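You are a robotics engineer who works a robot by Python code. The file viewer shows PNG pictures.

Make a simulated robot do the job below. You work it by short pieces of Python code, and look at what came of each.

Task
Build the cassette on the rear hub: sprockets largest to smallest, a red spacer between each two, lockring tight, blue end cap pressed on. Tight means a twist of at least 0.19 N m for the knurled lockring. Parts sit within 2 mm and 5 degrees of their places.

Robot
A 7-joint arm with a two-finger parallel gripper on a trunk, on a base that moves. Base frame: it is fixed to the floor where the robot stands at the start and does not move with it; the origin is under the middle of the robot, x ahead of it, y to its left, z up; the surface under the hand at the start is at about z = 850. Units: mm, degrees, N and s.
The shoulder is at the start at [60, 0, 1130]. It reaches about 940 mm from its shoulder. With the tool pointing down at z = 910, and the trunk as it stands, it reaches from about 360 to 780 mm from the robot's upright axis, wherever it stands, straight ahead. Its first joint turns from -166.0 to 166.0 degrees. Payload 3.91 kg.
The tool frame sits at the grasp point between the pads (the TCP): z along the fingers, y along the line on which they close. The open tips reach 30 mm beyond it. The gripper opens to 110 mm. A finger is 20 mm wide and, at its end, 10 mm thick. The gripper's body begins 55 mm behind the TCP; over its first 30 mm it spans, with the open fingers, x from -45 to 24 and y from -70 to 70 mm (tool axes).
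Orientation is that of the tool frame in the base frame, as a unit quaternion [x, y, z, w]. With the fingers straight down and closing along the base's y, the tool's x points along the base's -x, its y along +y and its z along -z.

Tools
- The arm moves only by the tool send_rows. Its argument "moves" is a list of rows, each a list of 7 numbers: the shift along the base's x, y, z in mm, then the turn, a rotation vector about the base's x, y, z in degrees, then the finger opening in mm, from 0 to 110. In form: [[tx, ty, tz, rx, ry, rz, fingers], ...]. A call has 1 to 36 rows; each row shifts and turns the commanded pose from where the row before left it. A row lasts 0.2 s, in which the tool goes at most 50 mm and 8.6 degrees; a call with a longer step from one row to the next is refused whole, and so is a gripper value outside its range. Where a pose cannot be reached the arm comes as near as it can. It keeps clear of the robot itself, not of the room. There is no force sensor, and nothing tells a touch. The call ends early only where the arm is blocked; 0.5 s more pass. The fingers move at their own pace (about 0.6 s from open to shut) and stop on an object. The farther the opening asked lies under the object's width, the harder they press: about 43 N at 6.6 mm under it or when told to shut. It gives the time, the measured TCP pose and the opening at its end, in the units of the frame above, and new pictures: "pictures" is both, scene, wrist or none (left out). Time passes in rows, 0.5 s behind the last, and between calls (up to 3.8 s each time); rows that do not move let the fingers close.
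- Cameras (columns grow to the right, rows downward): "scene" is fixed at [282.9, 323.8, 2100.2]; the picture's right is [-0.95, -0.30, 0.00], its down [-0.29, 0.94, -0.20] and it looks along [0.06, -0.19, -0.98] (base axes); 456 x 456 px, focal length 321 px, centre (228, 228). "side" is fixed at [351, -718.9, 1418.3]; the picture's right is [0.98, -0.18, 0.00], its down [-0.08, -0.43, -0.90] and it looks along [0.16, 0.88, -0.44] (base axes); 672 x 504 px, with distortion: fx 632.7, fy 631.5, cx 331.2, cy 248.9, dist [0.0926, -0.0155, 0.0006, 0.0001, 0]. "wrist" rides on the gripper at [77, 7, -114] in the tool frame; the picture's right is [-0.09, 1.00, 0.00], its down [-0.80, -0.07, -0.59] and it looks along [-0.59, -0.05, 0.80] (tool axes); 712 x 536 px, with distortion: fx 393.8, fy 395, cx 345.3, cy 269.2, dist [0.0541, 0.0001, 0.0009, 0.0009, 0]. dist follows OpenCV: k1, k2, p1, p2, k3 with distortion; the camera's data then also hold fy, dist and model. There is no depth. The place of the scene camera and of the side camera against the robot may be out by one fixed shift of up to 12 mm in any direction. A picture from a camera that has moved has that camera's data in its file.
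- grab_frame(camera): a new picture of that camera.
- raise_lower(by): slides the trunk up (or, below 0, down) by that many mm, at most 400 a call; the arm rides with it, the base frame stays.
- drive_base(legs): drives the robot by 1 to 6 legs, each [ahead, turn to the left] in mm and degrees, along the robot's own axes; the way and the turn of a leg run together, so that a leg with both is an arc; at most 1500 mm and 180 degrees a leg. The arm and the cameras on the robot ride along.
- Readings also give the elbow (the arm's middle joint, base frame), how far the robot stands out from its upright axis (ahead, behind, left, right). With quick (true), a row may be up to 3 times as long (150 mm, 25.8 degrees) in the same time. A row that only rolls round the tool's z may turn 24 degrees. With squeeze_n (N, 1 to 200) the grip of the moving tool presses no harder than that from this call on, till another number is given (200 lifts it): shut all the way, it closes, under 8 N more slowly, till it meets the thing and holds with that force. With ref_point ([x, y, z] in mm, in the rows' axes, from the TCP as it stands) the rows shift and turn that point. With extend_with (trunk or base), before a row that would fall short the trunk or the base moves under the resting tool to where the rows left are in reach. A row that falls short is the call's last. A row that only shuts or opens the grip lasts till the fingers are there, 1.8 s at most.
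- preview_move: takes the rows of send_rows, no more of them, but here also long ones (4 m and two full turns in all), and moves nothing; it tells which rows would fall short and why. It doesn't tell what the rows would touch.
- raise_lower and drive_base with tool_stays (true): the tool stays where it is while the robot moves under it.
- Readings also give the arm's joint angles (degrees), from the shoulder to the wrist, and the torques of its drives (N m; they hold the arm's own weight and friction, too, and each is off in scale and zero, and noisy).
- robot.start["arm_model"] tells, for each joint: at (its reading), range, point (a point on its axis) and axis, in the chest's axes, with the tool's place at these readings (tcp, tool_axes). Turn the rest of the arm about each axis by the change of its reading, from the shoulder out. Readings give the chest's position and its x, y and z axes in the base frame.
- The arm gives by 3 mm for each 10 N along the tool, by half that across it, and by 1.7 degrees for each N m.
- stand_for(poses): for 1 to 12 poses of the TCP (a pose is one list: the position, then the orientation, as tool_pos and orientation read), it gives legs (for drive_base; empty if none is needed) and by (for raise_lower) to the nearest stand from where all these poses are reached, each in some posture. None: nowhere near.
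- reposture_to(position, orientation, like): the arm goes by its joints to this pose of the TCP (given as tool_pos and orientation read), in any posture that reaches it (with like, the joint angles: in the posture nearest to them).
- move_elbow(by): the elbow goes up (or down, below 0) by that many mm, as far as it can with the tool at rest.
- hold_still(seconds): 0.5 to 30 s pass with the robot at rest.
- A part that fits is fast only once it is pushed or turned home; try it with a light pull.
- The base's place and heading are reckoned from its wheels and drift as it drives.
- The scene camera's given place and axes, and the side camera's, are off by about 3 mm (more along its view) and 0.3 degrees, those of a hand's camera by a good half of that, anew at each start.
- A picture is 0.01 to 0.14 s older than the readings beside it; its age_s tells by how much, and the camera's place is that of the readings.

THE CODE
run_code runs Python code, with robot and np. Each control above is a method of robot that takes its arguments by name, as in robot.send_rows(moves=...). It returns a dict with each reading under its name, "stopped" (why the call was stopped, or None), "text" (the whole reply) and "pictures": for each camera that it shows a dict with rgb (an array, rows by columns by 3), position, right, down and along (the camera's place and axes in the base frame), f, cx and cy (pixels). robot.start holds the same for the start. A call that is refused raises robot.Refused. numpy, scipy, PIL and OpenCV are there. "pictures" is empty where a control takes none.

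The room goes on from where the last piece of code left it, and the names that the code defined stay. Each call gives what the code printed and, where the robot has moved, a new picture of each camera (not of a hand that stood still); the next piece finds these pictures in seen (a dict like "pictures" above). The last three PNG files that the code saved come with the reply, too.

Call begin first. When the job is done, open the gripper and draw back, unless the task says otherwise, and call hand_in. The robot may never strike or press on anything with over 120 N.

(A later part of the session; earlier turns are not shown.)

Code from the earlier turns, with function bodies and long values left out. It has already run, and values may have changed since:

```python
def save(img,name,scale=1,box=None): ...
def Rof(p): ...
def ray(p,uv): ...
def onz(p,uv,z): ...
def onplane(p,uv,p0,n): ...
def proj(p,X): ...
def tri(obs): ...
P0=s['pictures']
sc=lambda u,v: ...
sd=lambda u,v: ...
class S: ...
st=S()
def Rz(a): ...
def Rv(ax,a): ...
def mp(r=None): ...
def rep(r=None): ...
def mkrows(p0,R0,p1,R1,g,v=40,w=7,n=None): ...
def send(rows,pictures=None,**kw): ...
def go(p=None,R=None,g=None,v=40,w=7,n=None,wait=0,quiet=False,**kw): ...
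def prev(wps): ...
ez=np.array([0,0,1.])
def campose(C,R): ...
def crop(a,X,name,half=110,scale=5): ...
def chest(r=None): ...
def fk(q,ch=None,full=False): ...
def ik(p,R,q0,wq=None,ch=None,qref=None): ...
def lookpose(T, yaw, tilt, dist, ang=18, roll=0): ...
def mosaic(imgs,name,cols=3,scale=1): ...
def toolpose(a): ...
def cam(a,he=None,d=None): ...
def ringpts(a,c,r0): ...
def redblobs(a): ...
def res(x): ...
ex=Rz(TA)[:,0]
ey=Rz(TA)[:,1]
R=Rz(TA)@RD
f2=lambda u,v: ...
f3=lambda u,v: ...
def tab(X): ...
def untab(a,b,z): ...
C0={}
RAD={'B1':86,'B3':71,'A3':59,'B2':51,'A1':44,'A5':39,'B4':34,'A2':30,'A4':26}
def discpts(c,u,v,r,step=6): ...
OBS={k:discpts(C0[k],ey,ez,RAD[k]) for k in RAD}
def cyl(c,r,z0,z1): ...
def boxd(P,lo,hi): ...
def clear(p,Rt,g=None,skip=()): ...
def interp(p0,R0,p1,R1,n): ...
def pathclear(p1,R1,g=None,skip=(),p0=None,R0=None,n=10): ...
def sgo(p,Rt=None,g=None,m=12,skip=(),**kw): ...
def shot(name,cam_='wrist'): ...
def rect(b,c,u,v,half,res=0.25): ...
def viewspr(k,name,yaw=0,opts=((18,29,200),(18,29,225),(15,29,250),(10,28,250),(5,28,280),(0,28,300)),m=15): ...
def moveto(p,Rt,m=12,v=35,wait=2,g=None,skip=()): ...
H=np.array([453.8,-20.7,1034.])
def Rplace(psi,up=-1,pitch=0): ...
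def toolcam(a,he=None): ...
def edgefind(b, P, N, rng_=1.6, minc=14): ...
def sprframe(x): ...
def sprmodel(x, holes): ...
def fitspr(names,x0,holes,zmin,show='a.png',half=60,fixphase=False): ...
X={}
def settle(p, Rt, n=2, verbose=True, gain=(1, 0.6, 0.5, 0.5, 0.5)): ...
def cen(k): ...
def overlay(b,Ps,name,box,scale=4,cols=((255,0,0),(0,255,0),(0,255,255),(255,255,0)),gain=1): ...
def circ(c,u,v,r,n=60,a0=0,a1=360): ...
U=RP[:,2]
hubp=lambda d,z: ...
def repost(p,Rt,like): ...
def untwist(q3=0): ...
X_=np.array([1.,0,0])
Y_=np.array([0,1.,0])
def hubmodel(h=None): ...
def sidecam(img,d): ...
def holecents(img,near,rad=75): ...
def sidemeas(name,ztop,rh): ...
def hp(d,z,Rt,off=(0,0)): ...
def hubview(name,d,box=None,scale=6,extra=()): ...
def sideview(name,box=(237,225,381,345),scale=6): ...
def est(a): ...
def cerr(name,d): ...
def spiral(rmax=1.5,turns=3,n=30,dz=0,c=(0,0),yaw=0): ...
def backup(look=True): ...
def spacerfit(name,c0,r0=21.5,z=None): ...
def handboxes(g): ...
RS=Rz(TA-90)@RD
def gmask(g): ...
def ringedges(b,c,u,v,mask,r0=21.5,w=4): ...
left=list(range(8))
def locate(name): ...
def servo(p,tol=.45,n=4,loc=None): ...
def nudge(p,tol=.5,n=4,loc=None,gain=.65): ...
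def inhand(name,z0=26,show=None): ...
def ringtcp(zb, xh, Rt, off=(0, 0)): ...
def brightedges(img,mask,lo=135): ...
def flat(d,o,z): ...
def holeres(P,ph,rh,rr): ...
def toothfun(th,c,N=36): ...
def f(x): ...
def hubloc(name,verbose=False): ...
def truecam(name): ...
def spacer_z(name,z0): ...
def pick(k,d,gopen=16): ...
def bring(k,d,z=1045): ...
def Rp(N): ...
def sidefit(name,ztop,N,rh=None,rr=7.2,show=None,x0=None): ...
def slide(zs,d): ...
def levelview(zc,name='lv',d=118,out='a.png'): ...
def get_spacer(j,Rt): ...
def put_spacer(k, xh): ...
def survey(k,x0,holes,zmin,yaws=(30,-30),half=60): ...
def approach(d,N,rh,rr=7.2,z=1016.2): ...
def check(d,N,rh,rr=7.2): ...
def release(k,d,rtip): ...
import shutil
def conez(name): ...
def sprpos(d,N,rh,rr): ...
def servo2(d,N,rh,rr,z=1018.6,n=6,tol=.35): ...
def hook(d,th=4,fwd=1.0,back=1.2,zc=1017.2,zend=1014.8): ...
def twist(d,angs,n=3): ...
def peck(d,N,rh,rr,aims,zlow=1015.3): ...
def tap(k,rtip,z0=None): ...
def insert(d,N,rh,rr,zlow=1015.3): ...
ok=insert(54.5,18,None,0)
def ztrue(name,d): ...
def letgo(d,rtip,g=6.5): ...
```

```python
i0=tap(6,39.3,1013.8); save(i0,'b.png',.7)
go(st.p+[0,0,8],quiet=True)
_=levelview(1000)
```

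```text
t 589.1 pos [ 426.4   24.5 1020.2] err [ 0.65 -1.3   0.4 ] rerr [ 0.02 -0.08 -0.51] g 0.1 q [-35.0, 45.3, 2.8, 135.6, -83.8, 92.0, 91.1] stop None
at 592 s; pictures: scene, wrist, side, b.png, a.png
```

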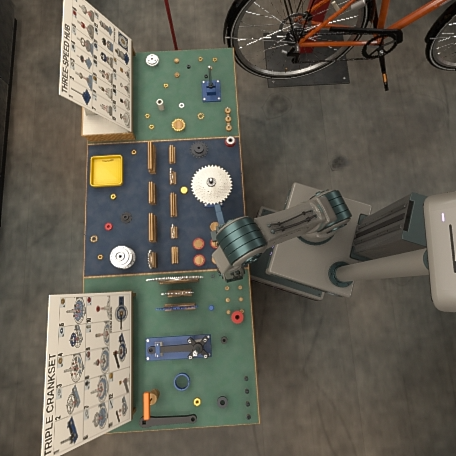

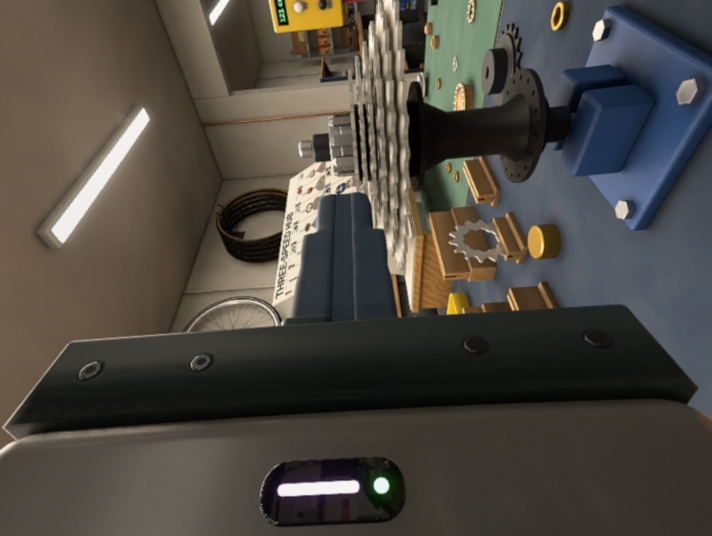

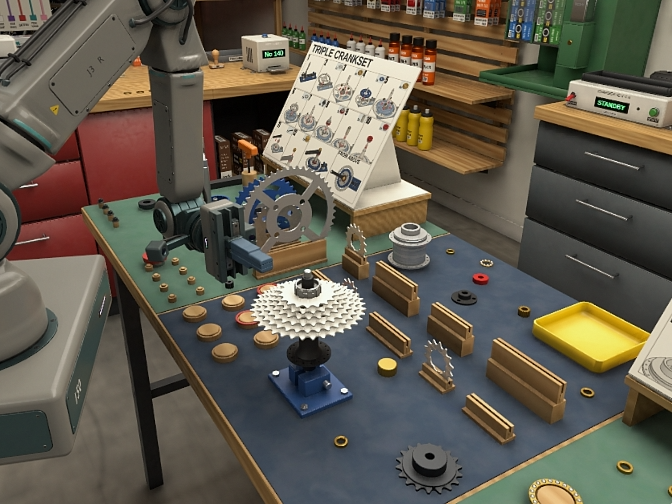

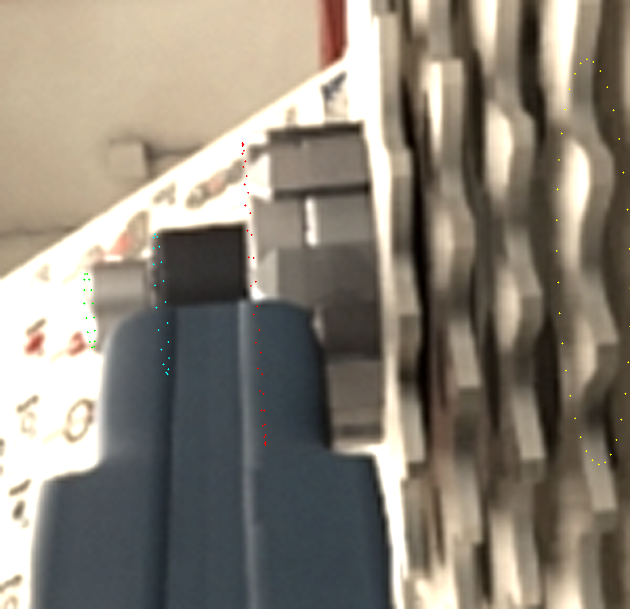

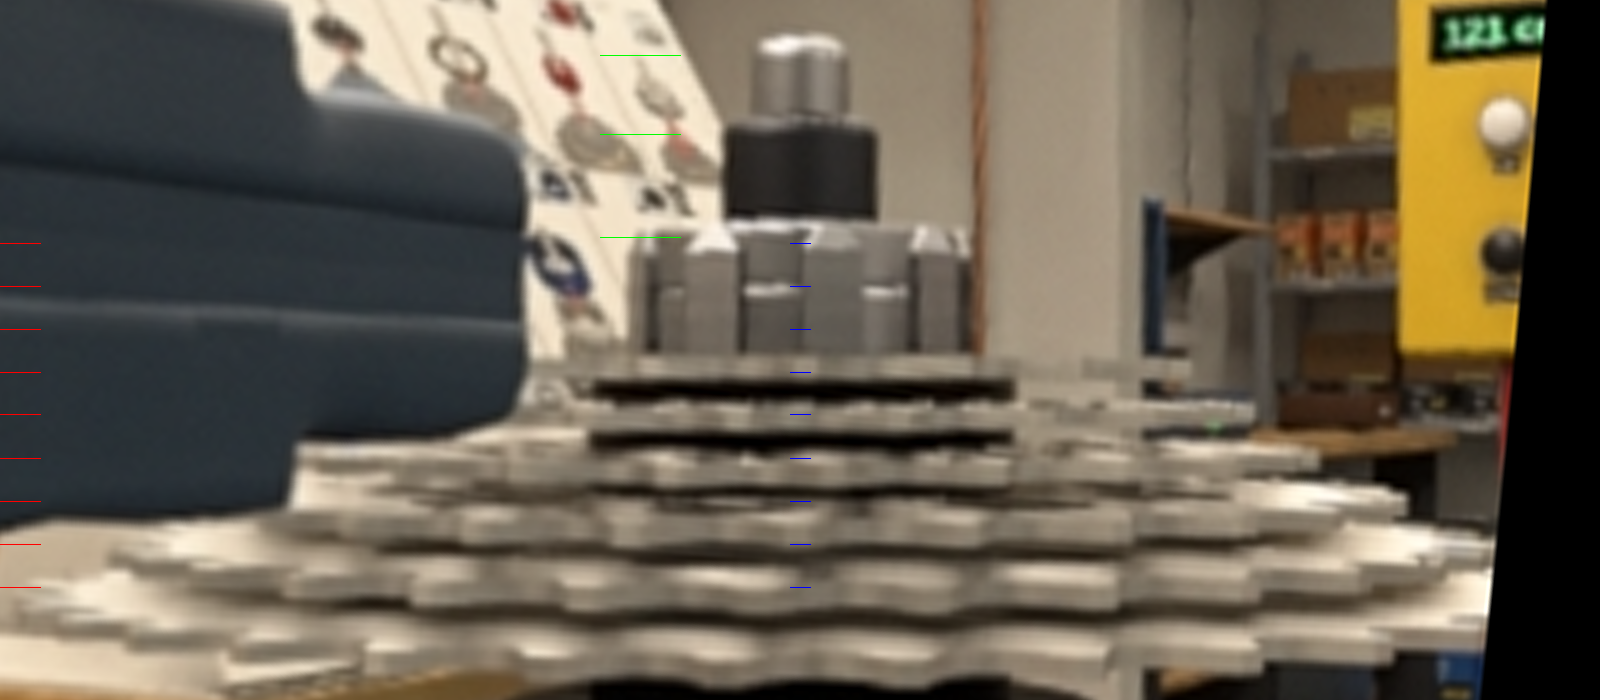

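```python
OBS['s6']=discpts([H[0],H[1],1002.8],ex,ey,40)
backup()
xh=get_spacer(5,R); put_spacer(6,xh); shutil.copy('a.png','b.png')
C0['B4']=untab(237.5,251,911.5); RAD['B4']=34; OBS['B4']=discpts(C0['B4'],ey,ez,34)
OBS['shell']=cyl(onz(P0['scene'],(367/3,772/3),900),45,850,935); print(tab(OBS['shell'].mean(0)))
survey('B4',[237.5,251,911.5,0,-.9,0,16.,17.3,9,29.3,4.3],False,895,yaws=(40,20),half=40)
```

```text
t 597.2 pos [ 400.8   99.4 1111.2] err [ 0.8 -0.6  1.2] rerr [0.05 0.25 0.1 ] g 0.1 q [-13.3, 3.3, 3.0, 125.6, 0.0, 51.5, -14.8] stop None
t 600.4 pos [419.6 243.7 905.1] err [-2.61 -1.93  0.68] rerr [-0.15  0.2   0.24] g 52.3 q [-29.7, 36.6, 5.3, 118.9, -7.6, 24.9, 19.6] stop None
  hover [-1.94 -1.31  0.83]
  err [-0.16 -1.25  1.33]
  err [0.41 0.2  0.14]
t 603.7 pos [424.  246.6 886. ] err [ 1.79  0.97 -0.42] rerr [-0.02  0.11  0.02] g 42.0 q [-29.9, 39.4, 4.9, 118.1, -7.7, 22.9, 19.8] stop None
in hand [ 0.51 -0.36 25.64  0.06  0.87] 33 0.1908459877247511
hubloc [ 1.55  0.4   1.53 -0.24] 845 0.04458086958593069
  err [-0.36  0.67  0.49]
  err [-0.08 -0.19  0.46]
  err [-0.1  -0.17  0.44]
  err [ 0.84  0.17 -0.66]
  err [-0.02 -0.04 -0.82]
  err [0.12 0.04 0.23]
1014 [-0.15 -0.75  0.87]
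in hand [-0.18 -0.29 27.33  0.09 -0.06] 38 0.026985618702814136
1010 [-0.15 -0.18  0.22]
in hand [-0.17 -0.3  27.26  0.08 -0.18] 34 0.04075225774702535
end [-0.15 -0.13  0.31]
hubloc [ 0.91  0.35  1.59 -0.16] 771 0.04175261835397645
[351.19 229.68 892.5 ]
t 627.1 pos [574.2 263.1 961.3] err [ 0.64  0.91 -1.97] rerr [-0.29  0.23 -0.2 ] g 109.7 q [-9.7, 40.8, 18.5, 100.2, -2.4, 26.4, -36.4] stop None
t 628.2 pos [561.6 268.7 961.6] err [-0.23  0.12 -1.67] rerr [-0.03  0.31 -0.28] g 109.7 q [-21.3, 37.8, 6.9, 104.1, 1.2, 21.2, -15.7] stop None
x [239.68 251.64 913.15  -0.12   0.52   0.    15.97  17.23   9.    29.3    4.3 ] 
ds [-0.    0.   -0.06  0.3  -0.14  0.02 -0.32  0.13  0.03] n [63, 62, 63] med 0.182623652287228
at 628 s; pictures: scene, wrist, side, b.png, a.png
```

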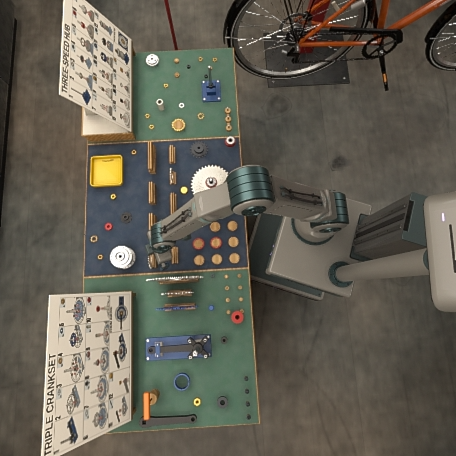

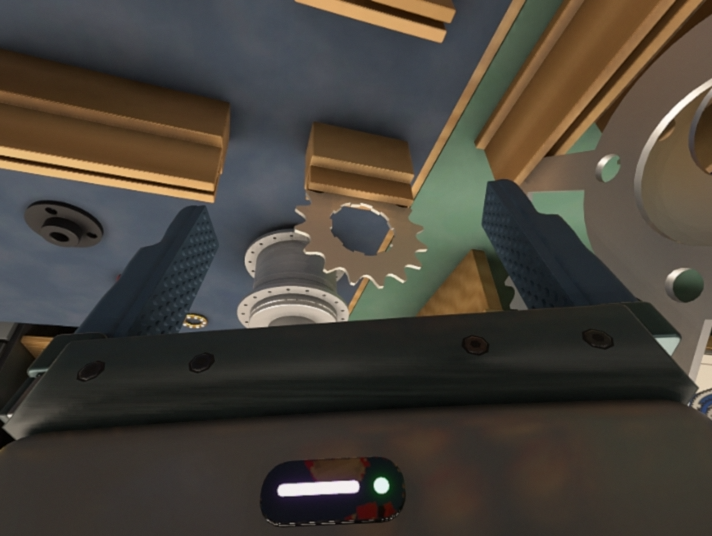

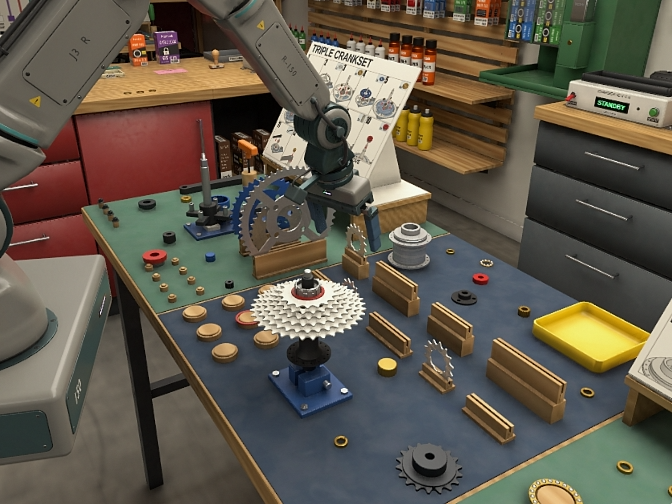

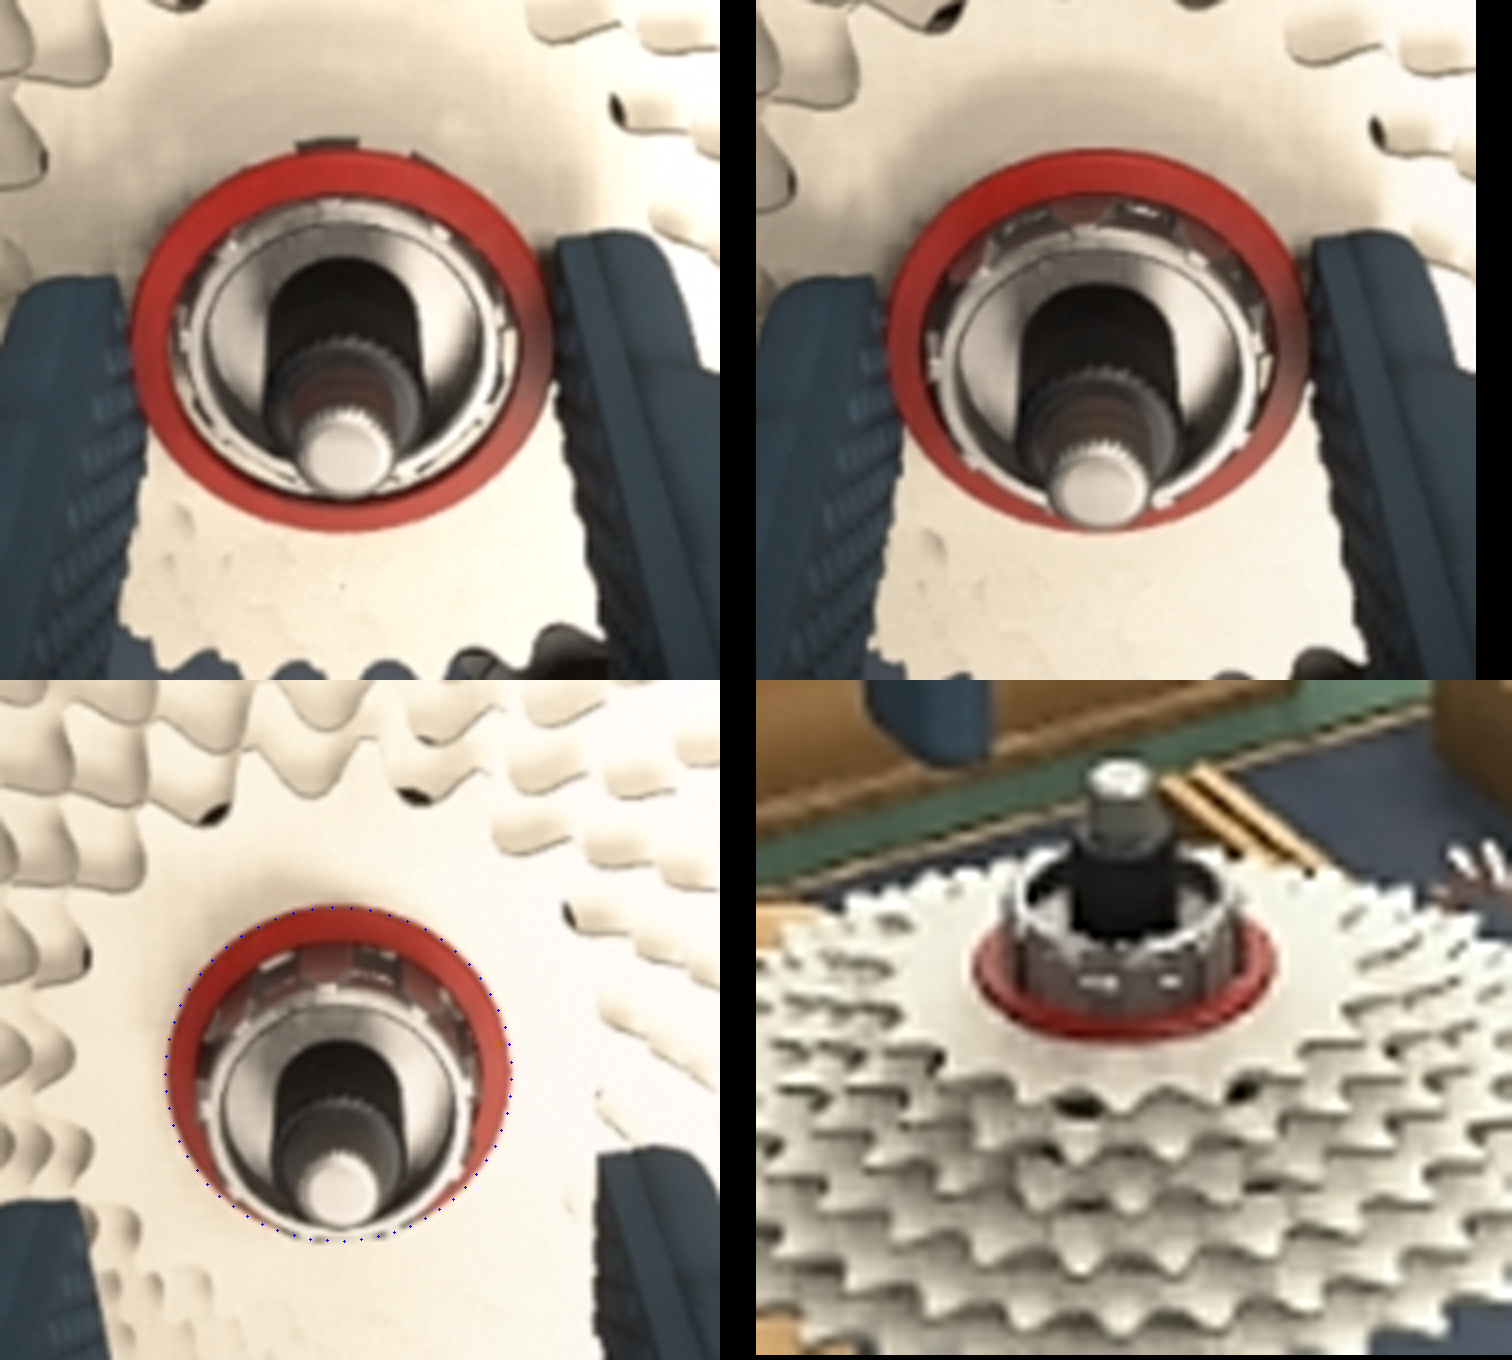

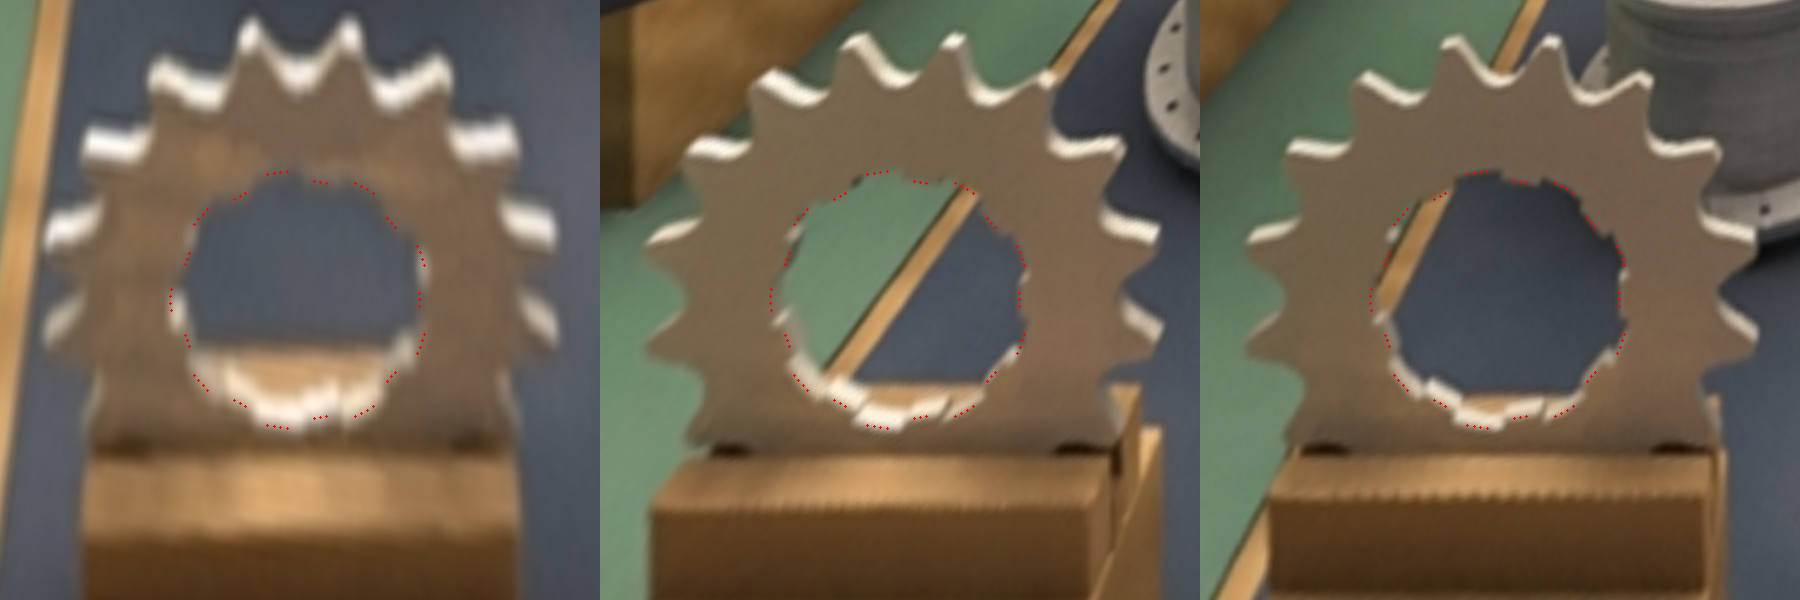

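```python
RAD['B4']=35
X['B4'][0]=238.7
pick('B4',54)
```

```text
clear at grasp (np.float64(35.0), 'cr1', 'body')
settled err [-0.09  1.52 -1.08] [-0.25  0.04 -0.02]
settled err [ 1.8   0.75 -0.08] [-0.25  0.04 -0.02]
t 638.9 pos [590.3 301.1 967.1] err [ 2.68  1.06 -0.05] rerr [-0.32 -0.06 -0.02] g 0.9 q [-19.2, 49.4, 17.2, 79.5, -16.3, 53.8, -70.6] stop None
grasp err [ 1.95  0.06 -0.08] [ 2.07  0.19 -0.19]
at 641 s; pictures: scene, wrist, side, a.png
```

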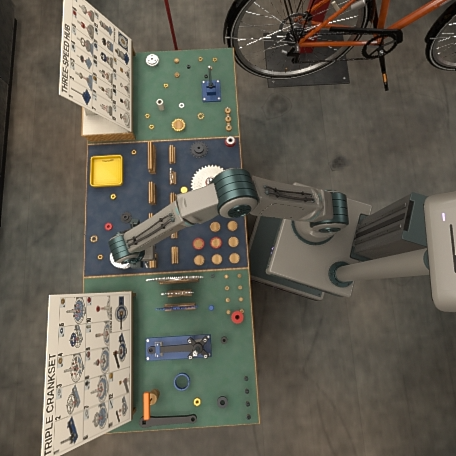

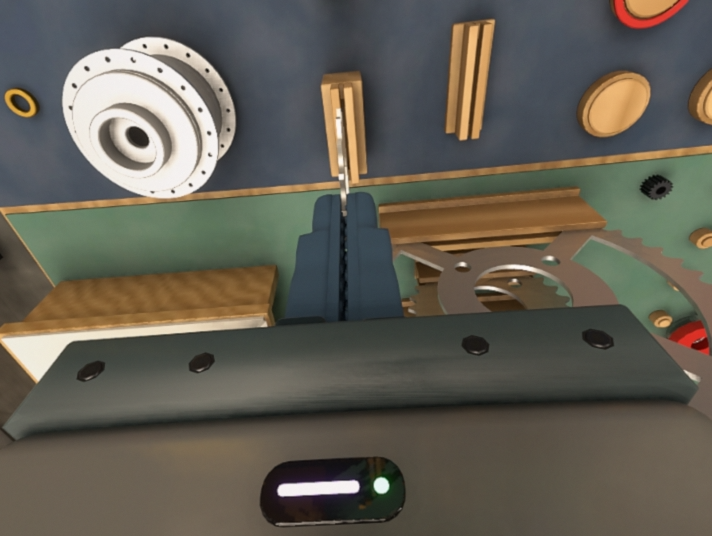

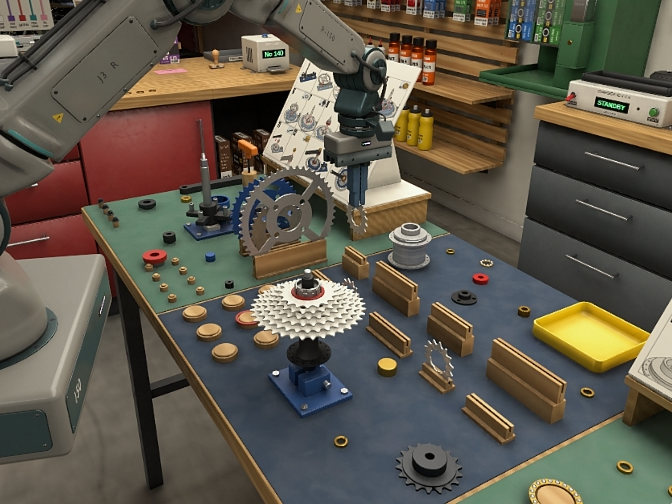

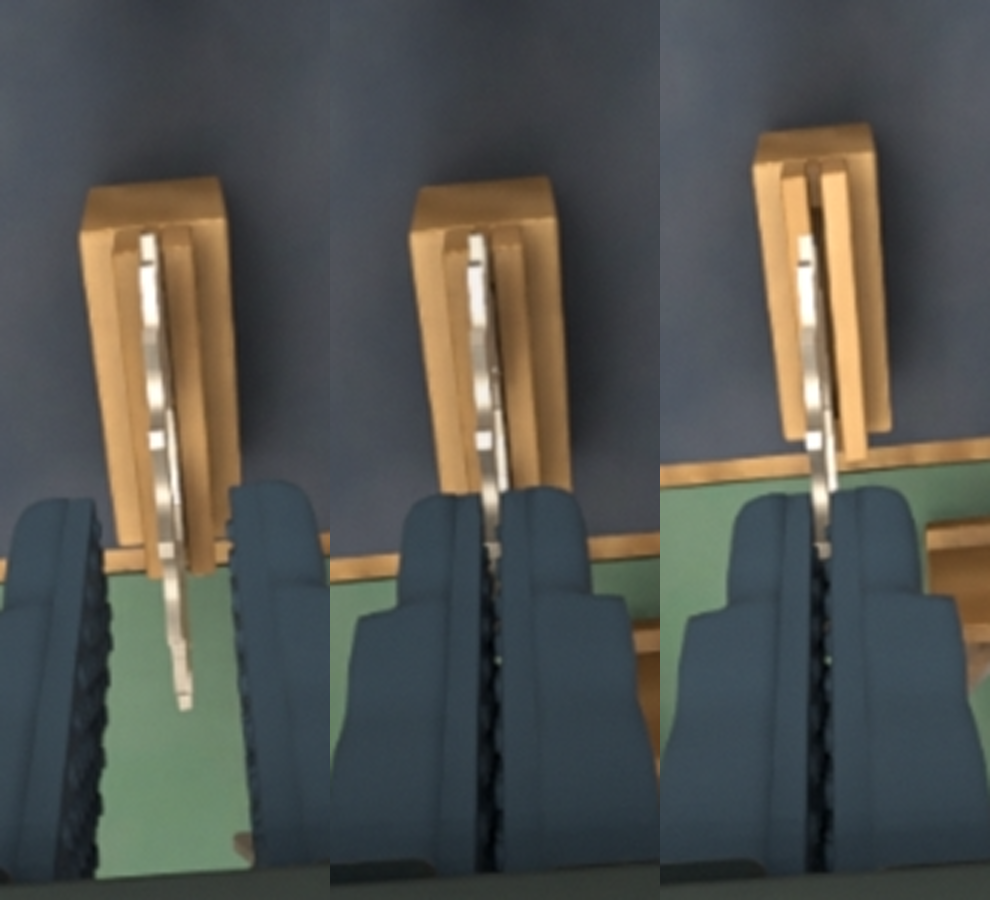

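```python
d=54
bring('B4',d)
ok=insert(d,16,None,0,zlow=1015.6); print(ok, st.p)
```

```text
t 650.0 pos [ 427.3   25.8 1042.8] err [ 1.39  0.26 -2.2 ] rerr [-0.23 -0.07 -0.1 ] g 0.9 q [-30.8, 41.6, 7.3, 136.5, -84.9, 95.2, 88.2] stop None
settled err [ 0.06 -0.71  0.48] [ 0.21  0.14 -0.18]
side centre [-0.53  0.95] phase 10.68 tooth 19.18 dr 0.33 inl 190 204
  readings [  -0.07   -0.78 1045.19]
side centre [-1.42  2.4 ] phase 10.52 tooth 19.29 dr 0.44 inl 171 213
   readings [  -0.85    0.35 1019.64] z 1019.44
side centre [-0.77 -0.03] phase 10.55 tooth 19.27 dr 0.55 inl 157 207
   readings [  -0.37   -1.16 1020.63] z 1019.28
readings [   0.43   -0.44 1017.01] aim z 1015.6
side centre [ 0.04 -0.86] phase 10.65 tooth 19.26 dr 0.52 inl 132 189
AIM [-0.1  0.6] -> z 1016.71
side centre [0.77 0.31] phase 10.54 tooth 19.29 dr 0.33 inl 158 208
   readings [   1.45   -0.49 1019.08] z 1019.33
side centre [0.2  1.13] phase 10.48 tooth 19.38 dr 0.36 inl 164 209
   readings [   0.22   -0.23 1019.1 ] z 1019.0
readings [   0.02   -0.76 1016.8 ] aim z 1015.6
side centre [-0.68 -0.62] phase 10.67 tooth 19.88 dr 0.35 inl 141 194
AIM [-0.1  0.6] -> z 1016.75
side centre [-0.26 -0.48] phase 10.64 tooth 19.43 dr 0.36 inl 149 202
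   readings [  -0.59   -0.37 1018.2 ] z 1018.55
side centre [-0.26  0.52] phase 10.56 tooth 19.18 dr 0.43 inl 162 207
   readings [  -0.45   -0.38 1019.95] z 1019.4
readings [   1.29    0.31 1016.66] aim z 1015.6
side centre [0.69 0.76] phase 10.58 tooth 19.26 dr 0.31 inl 134 185
AIM [0.4 0.6] -> z 1016.86
side centre [0.93 0.54] phase 10.53 tooth 19.22 dr 0.25 inl 163 205
   readings [   1.01   -1.16 1019.7 ] z 1019.5
side centre [-0.09  1.51] phase 10.5 tooth 19.07 dr 0.37 inl 159 207
   readings [   0.15    0.63 1019.13] z 1019.23
readings [   0.31    0.16 1017.12] aim z 1015.6
side centre [0.25 0.18] phase 10.67 tooth 19.16 dr 0.53 inl 135 196
AIM [-0.1  1.2] -> z 1016.77
side centre [0.56 0.96] phase 10.38 tooth 19.17 dr 0.44 inl 155 207
   readings [  -0.07    0.27 1019.81] z 1018.81
side centre [-0.46  1.29] phase 10.44 tooth 19.16 dr 0.37 inl 165 209
   readings [  -0.52   -0.31 1019.16] z 1019.01
readings [  -0.04    0.22 1015.71] aim z 1015.6
side centre [-0.48 -2.33] phase 10.48 tooth 19.54 dr 0.44 inl 111 177
AIM [-0.6  0.6] -> z 1015.56
True [ 426.03   25.13 1015.6 ]
at 668 s; pictures: scene, wrist, side, a.png
```

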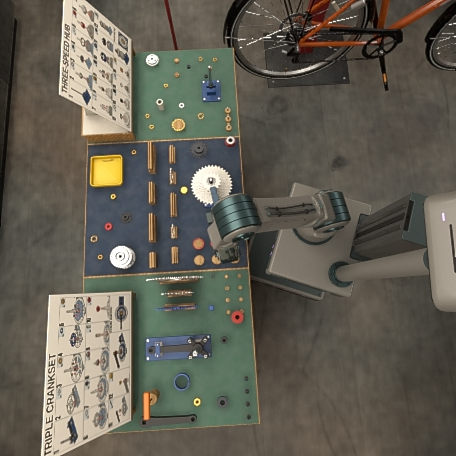

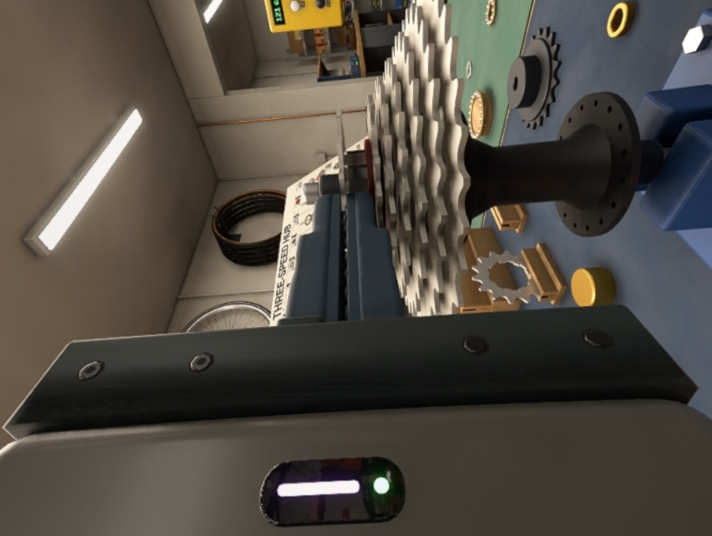

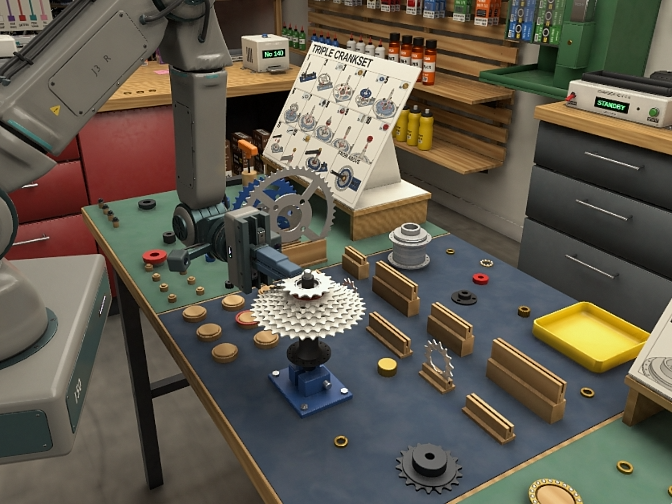

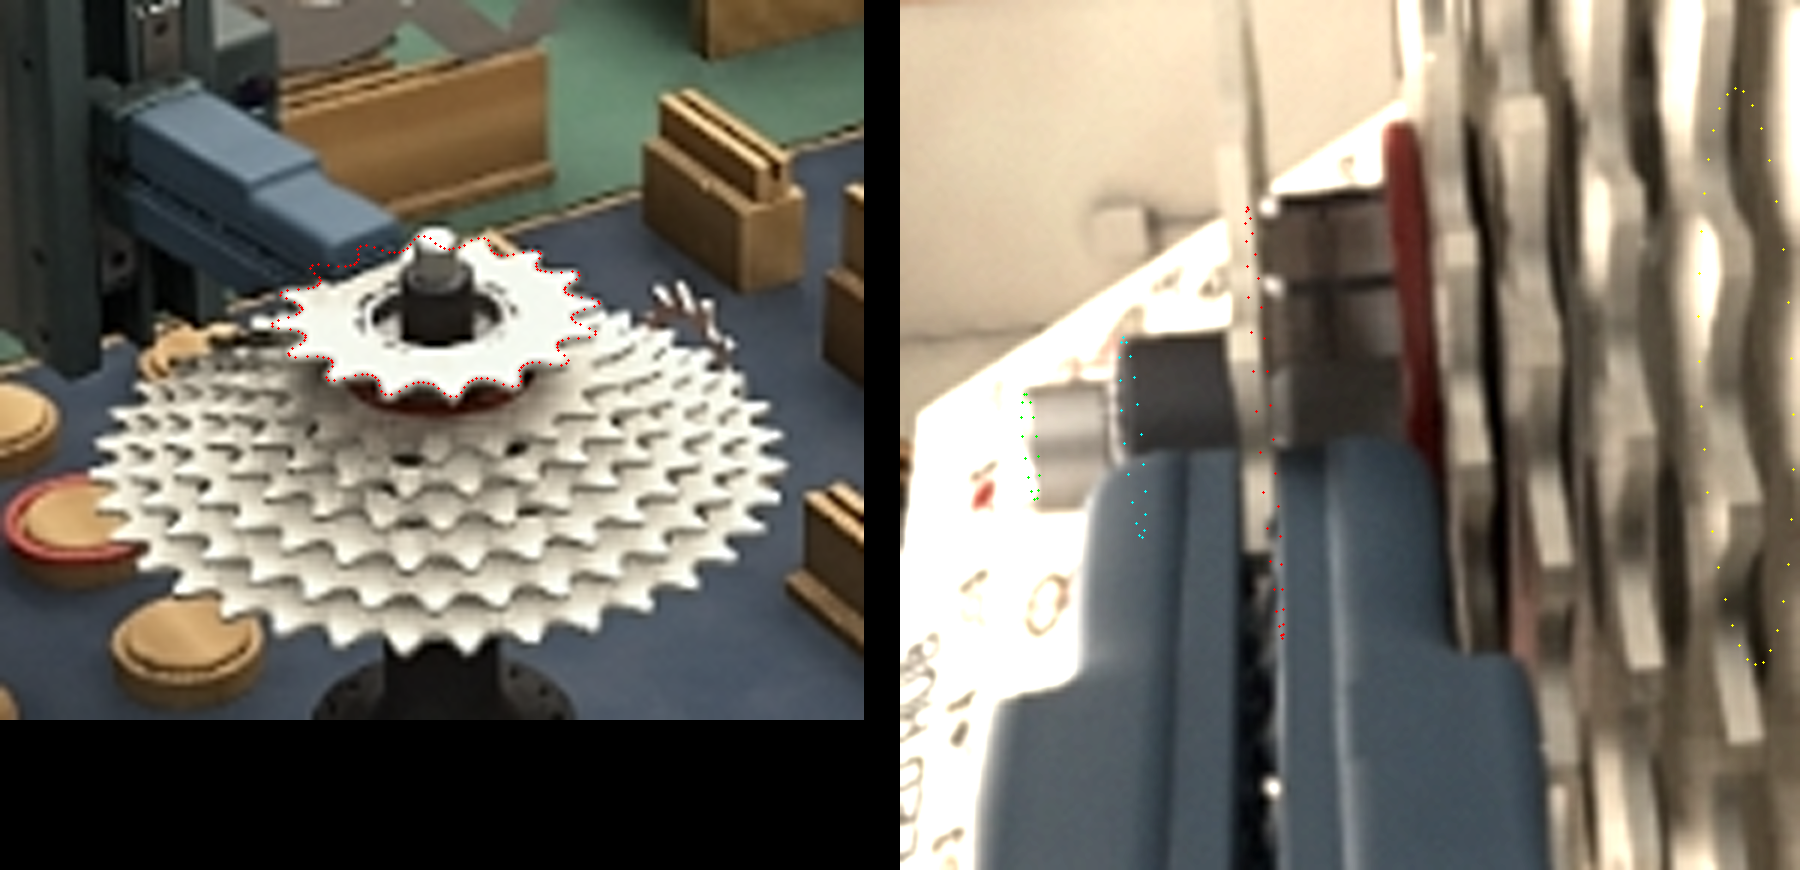

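```python
go(st.p+[0,0,-.5],wait=1,quiet=True)
go(st.p+[0,0,1.0],g=5,n=1,wait=3,quiet=True)
i0=hubview('r3',d); print(ztrue('r3',d), st.last['grip_width'])
go(st.p-U*(35+30-d+9),v=5,wait=2,quiet=True); i1=hubview('r4',d); i2=sideview('r4s',(237,240,381,360))
mosaic([i0,i1,i2],'a.png',3,.7); print(ztrue('r4',d),st.p[2])
```

```text
1016.2410974323825 5.8
1016.2130477367864 1016.1
at 671 s; pictures: scene, wrist, side, a.png
```

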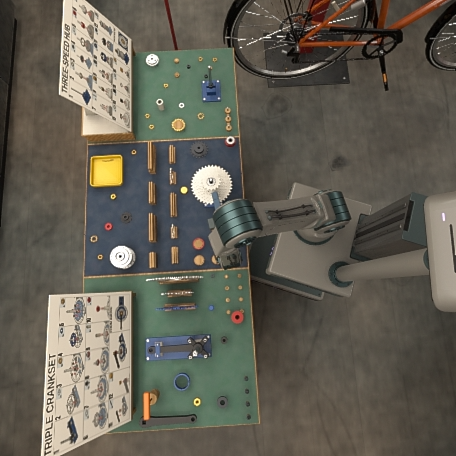

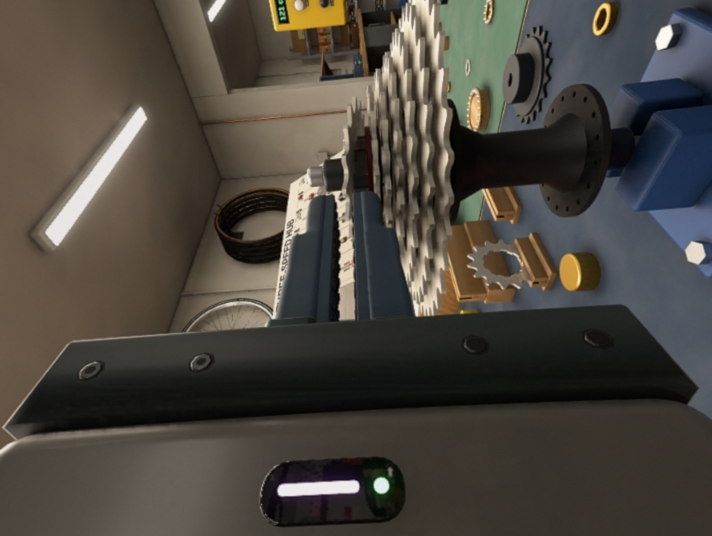

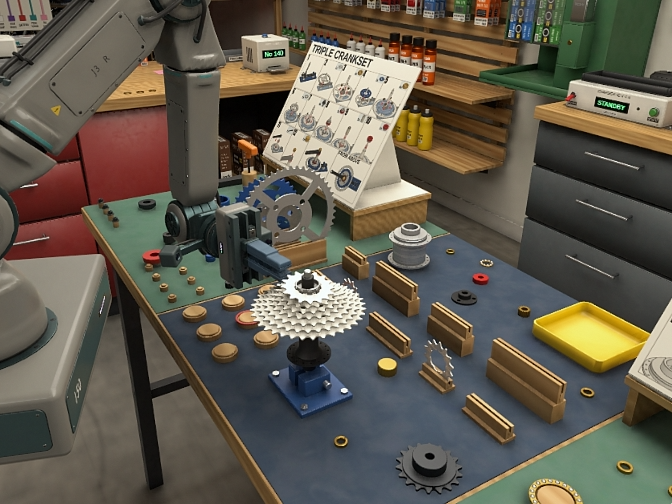

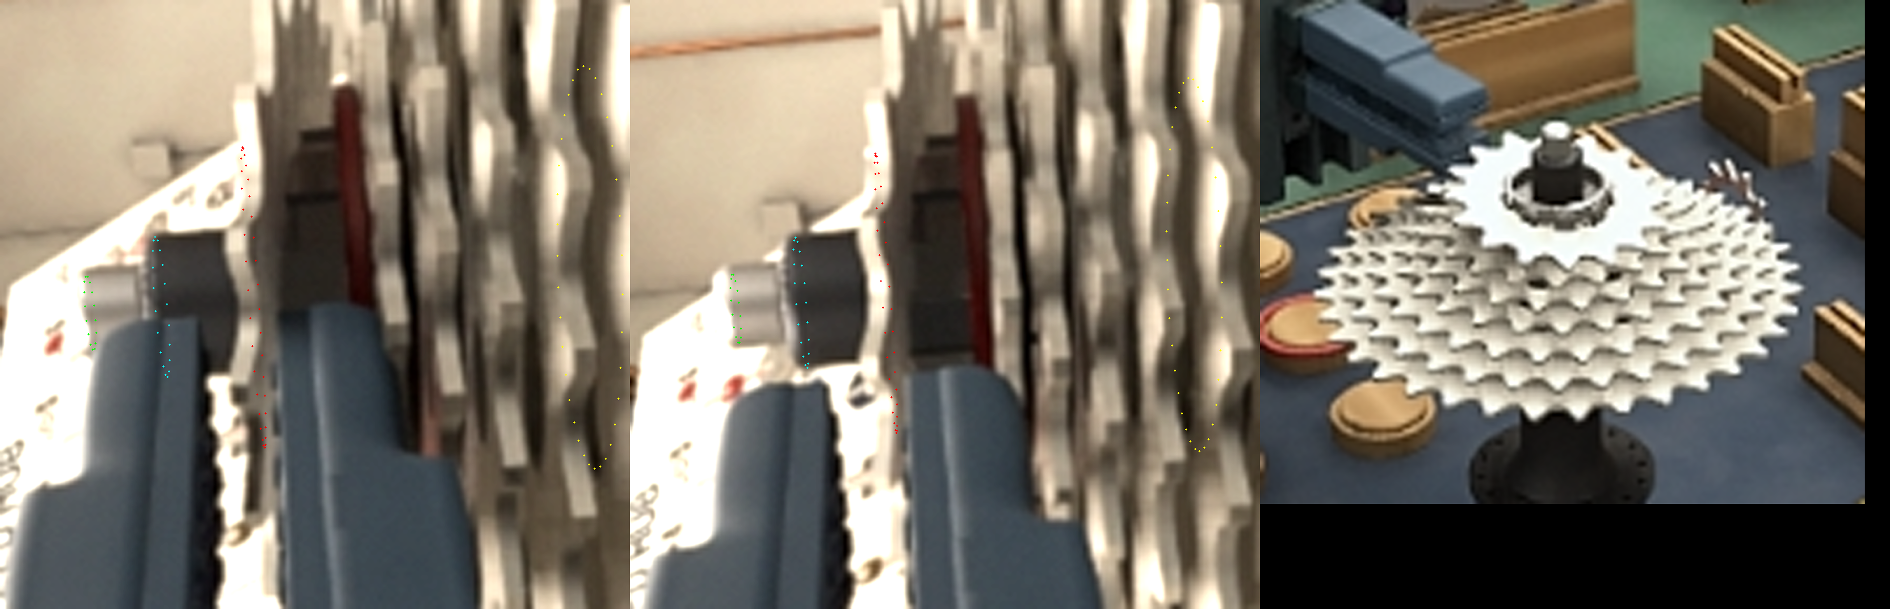

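```python
i0=tap(7,35,z0=1015.5); go(st.p+[0,0,8],quiet=True)
i1=levelview(1007,out=None); i2=sideview('r4s',(237,240,381,360))
mosaic([i0,i2],'b.png',2,.7); save(i1,'a.png')
```

```text
t 676.2 pos [ 426.6   23.7 1023.1] err [-0.86  0.73  1.6 ] rerr [-0.18  0.03  0.  ] g 0.0 q [-30.5, 45.0, 7.2, 135.9, -85.4, 95.2, 90.9] stop None
at 679 s; pictures: scene, wrist, side, b.png, a.png
```

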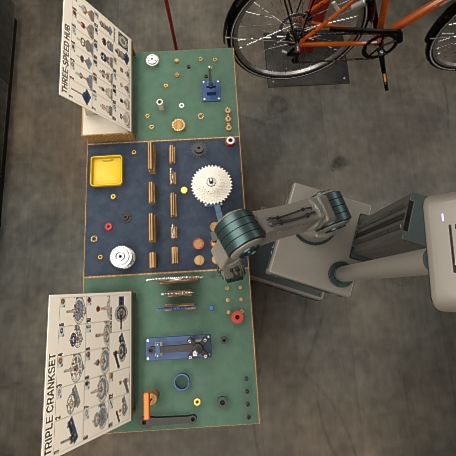

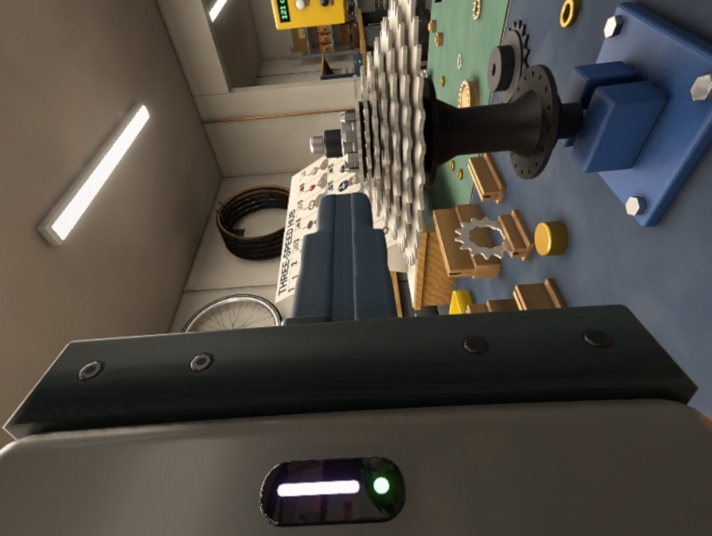

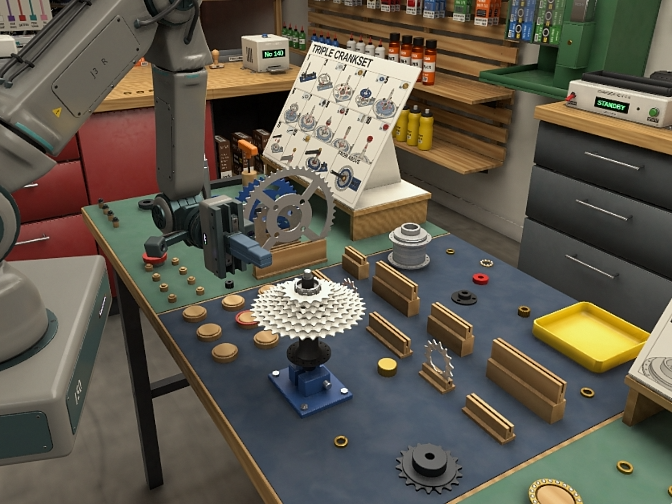

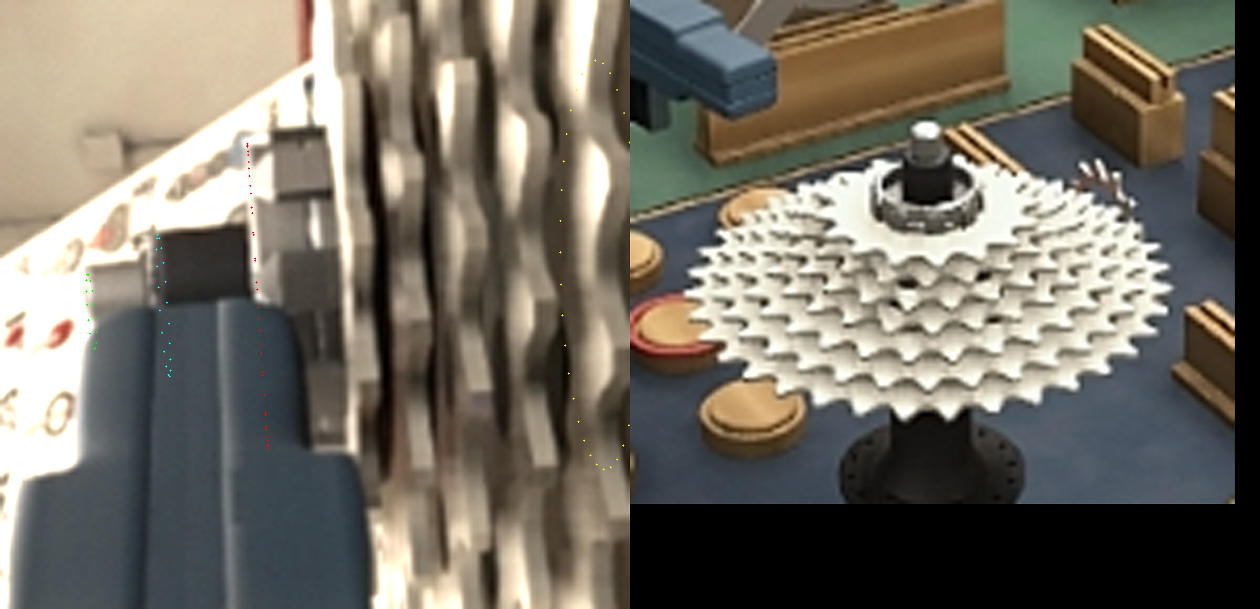

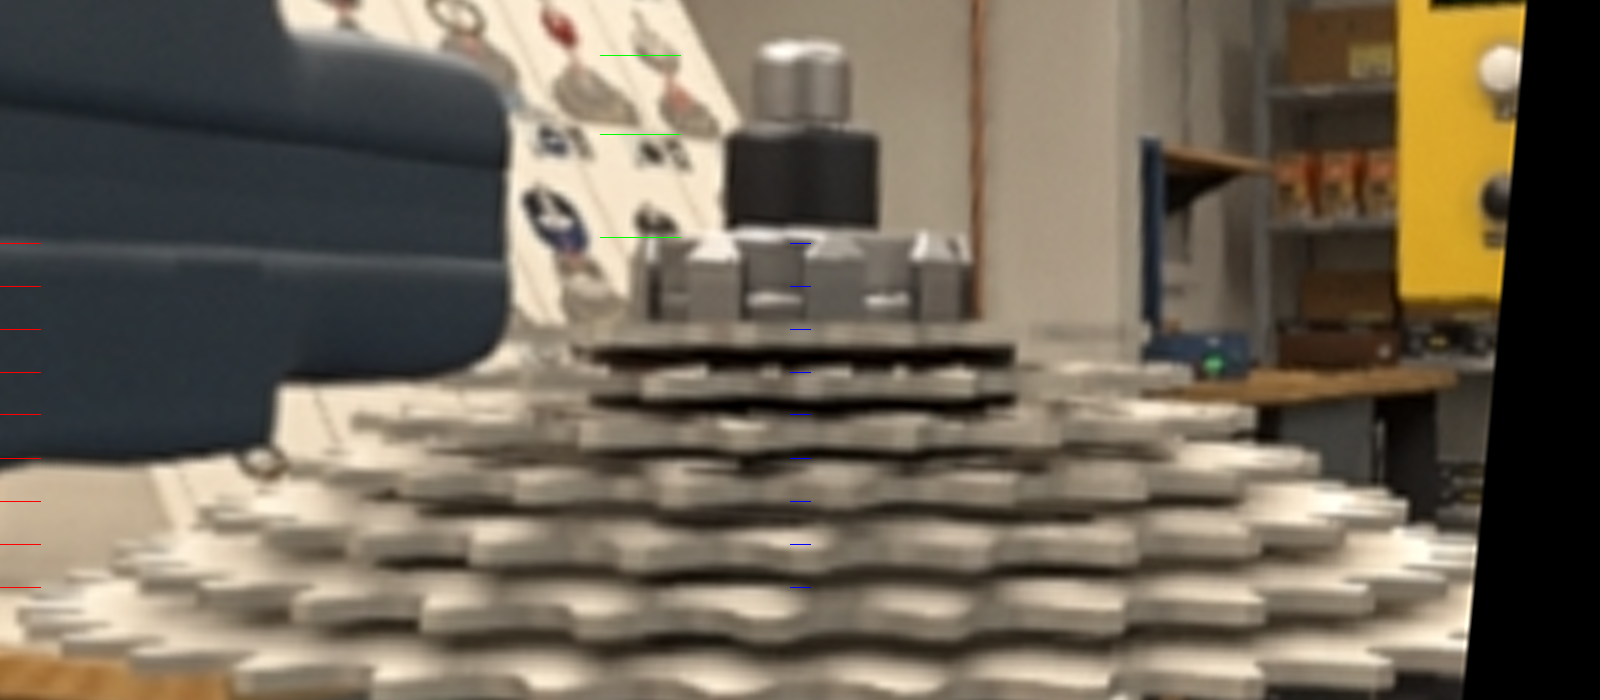

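```python
print(list(OBS.keys()))
OBS['s7']=discpts(np.r_[H[:2],1008],X_,Y_,35)
backup()
xh=get_spacer(left[0],RS); print(xh)
```

```text
['A2', 'A4', 'hub', 'cr1', 'cr3', 'spindle', 't3', 's1', 's2', 's3', 's4', 's5', 's6', 'shell']
t 683.7 pos [ 399.7   99.9 1110.5] err [-0.3 -0.1  0.5] rerr [ 0.09 -0.33 -0.04] g 0.0 q [-8.4, 2.7, 8.3, 126.3, -0.5, 50.7, -13.9] stop None
t 688.6 pos [444.6 185.6 904.2] err [-0.41 -0.47 -0.22] rerr [-0.35  0.1  -0.02] g 51.8 q [-24.9, 36.0, 1.3, 120.7, -2.7, 23.4, 97.4] stop None
  hover [-1.6   0.07 -0.85]
  err [ 0.72 -0.3   1.72]
  err [-0.38  0.55  0.48]
  err [-0.31  0.67  0.4 ]
  err [ 0.06 -0.2   0.33]
t 693.3 pos [445.2 186.1 886.6] err [0.19 0.03 0.18] rerr [-0.35  0.1  -0.02] g 42.2 q [-25.0, 38.5, 1.1, 120.2, -2.6, 21.5, 97.3] stop None
in hand [ 0.32 -0.13 26.08  0.42  1.04] 38 0.07309587738952547
[ 0.32 -0.13 26.08  0.42  1.04]
at 696 s; pictures: scene, wrist, side, a.png
```

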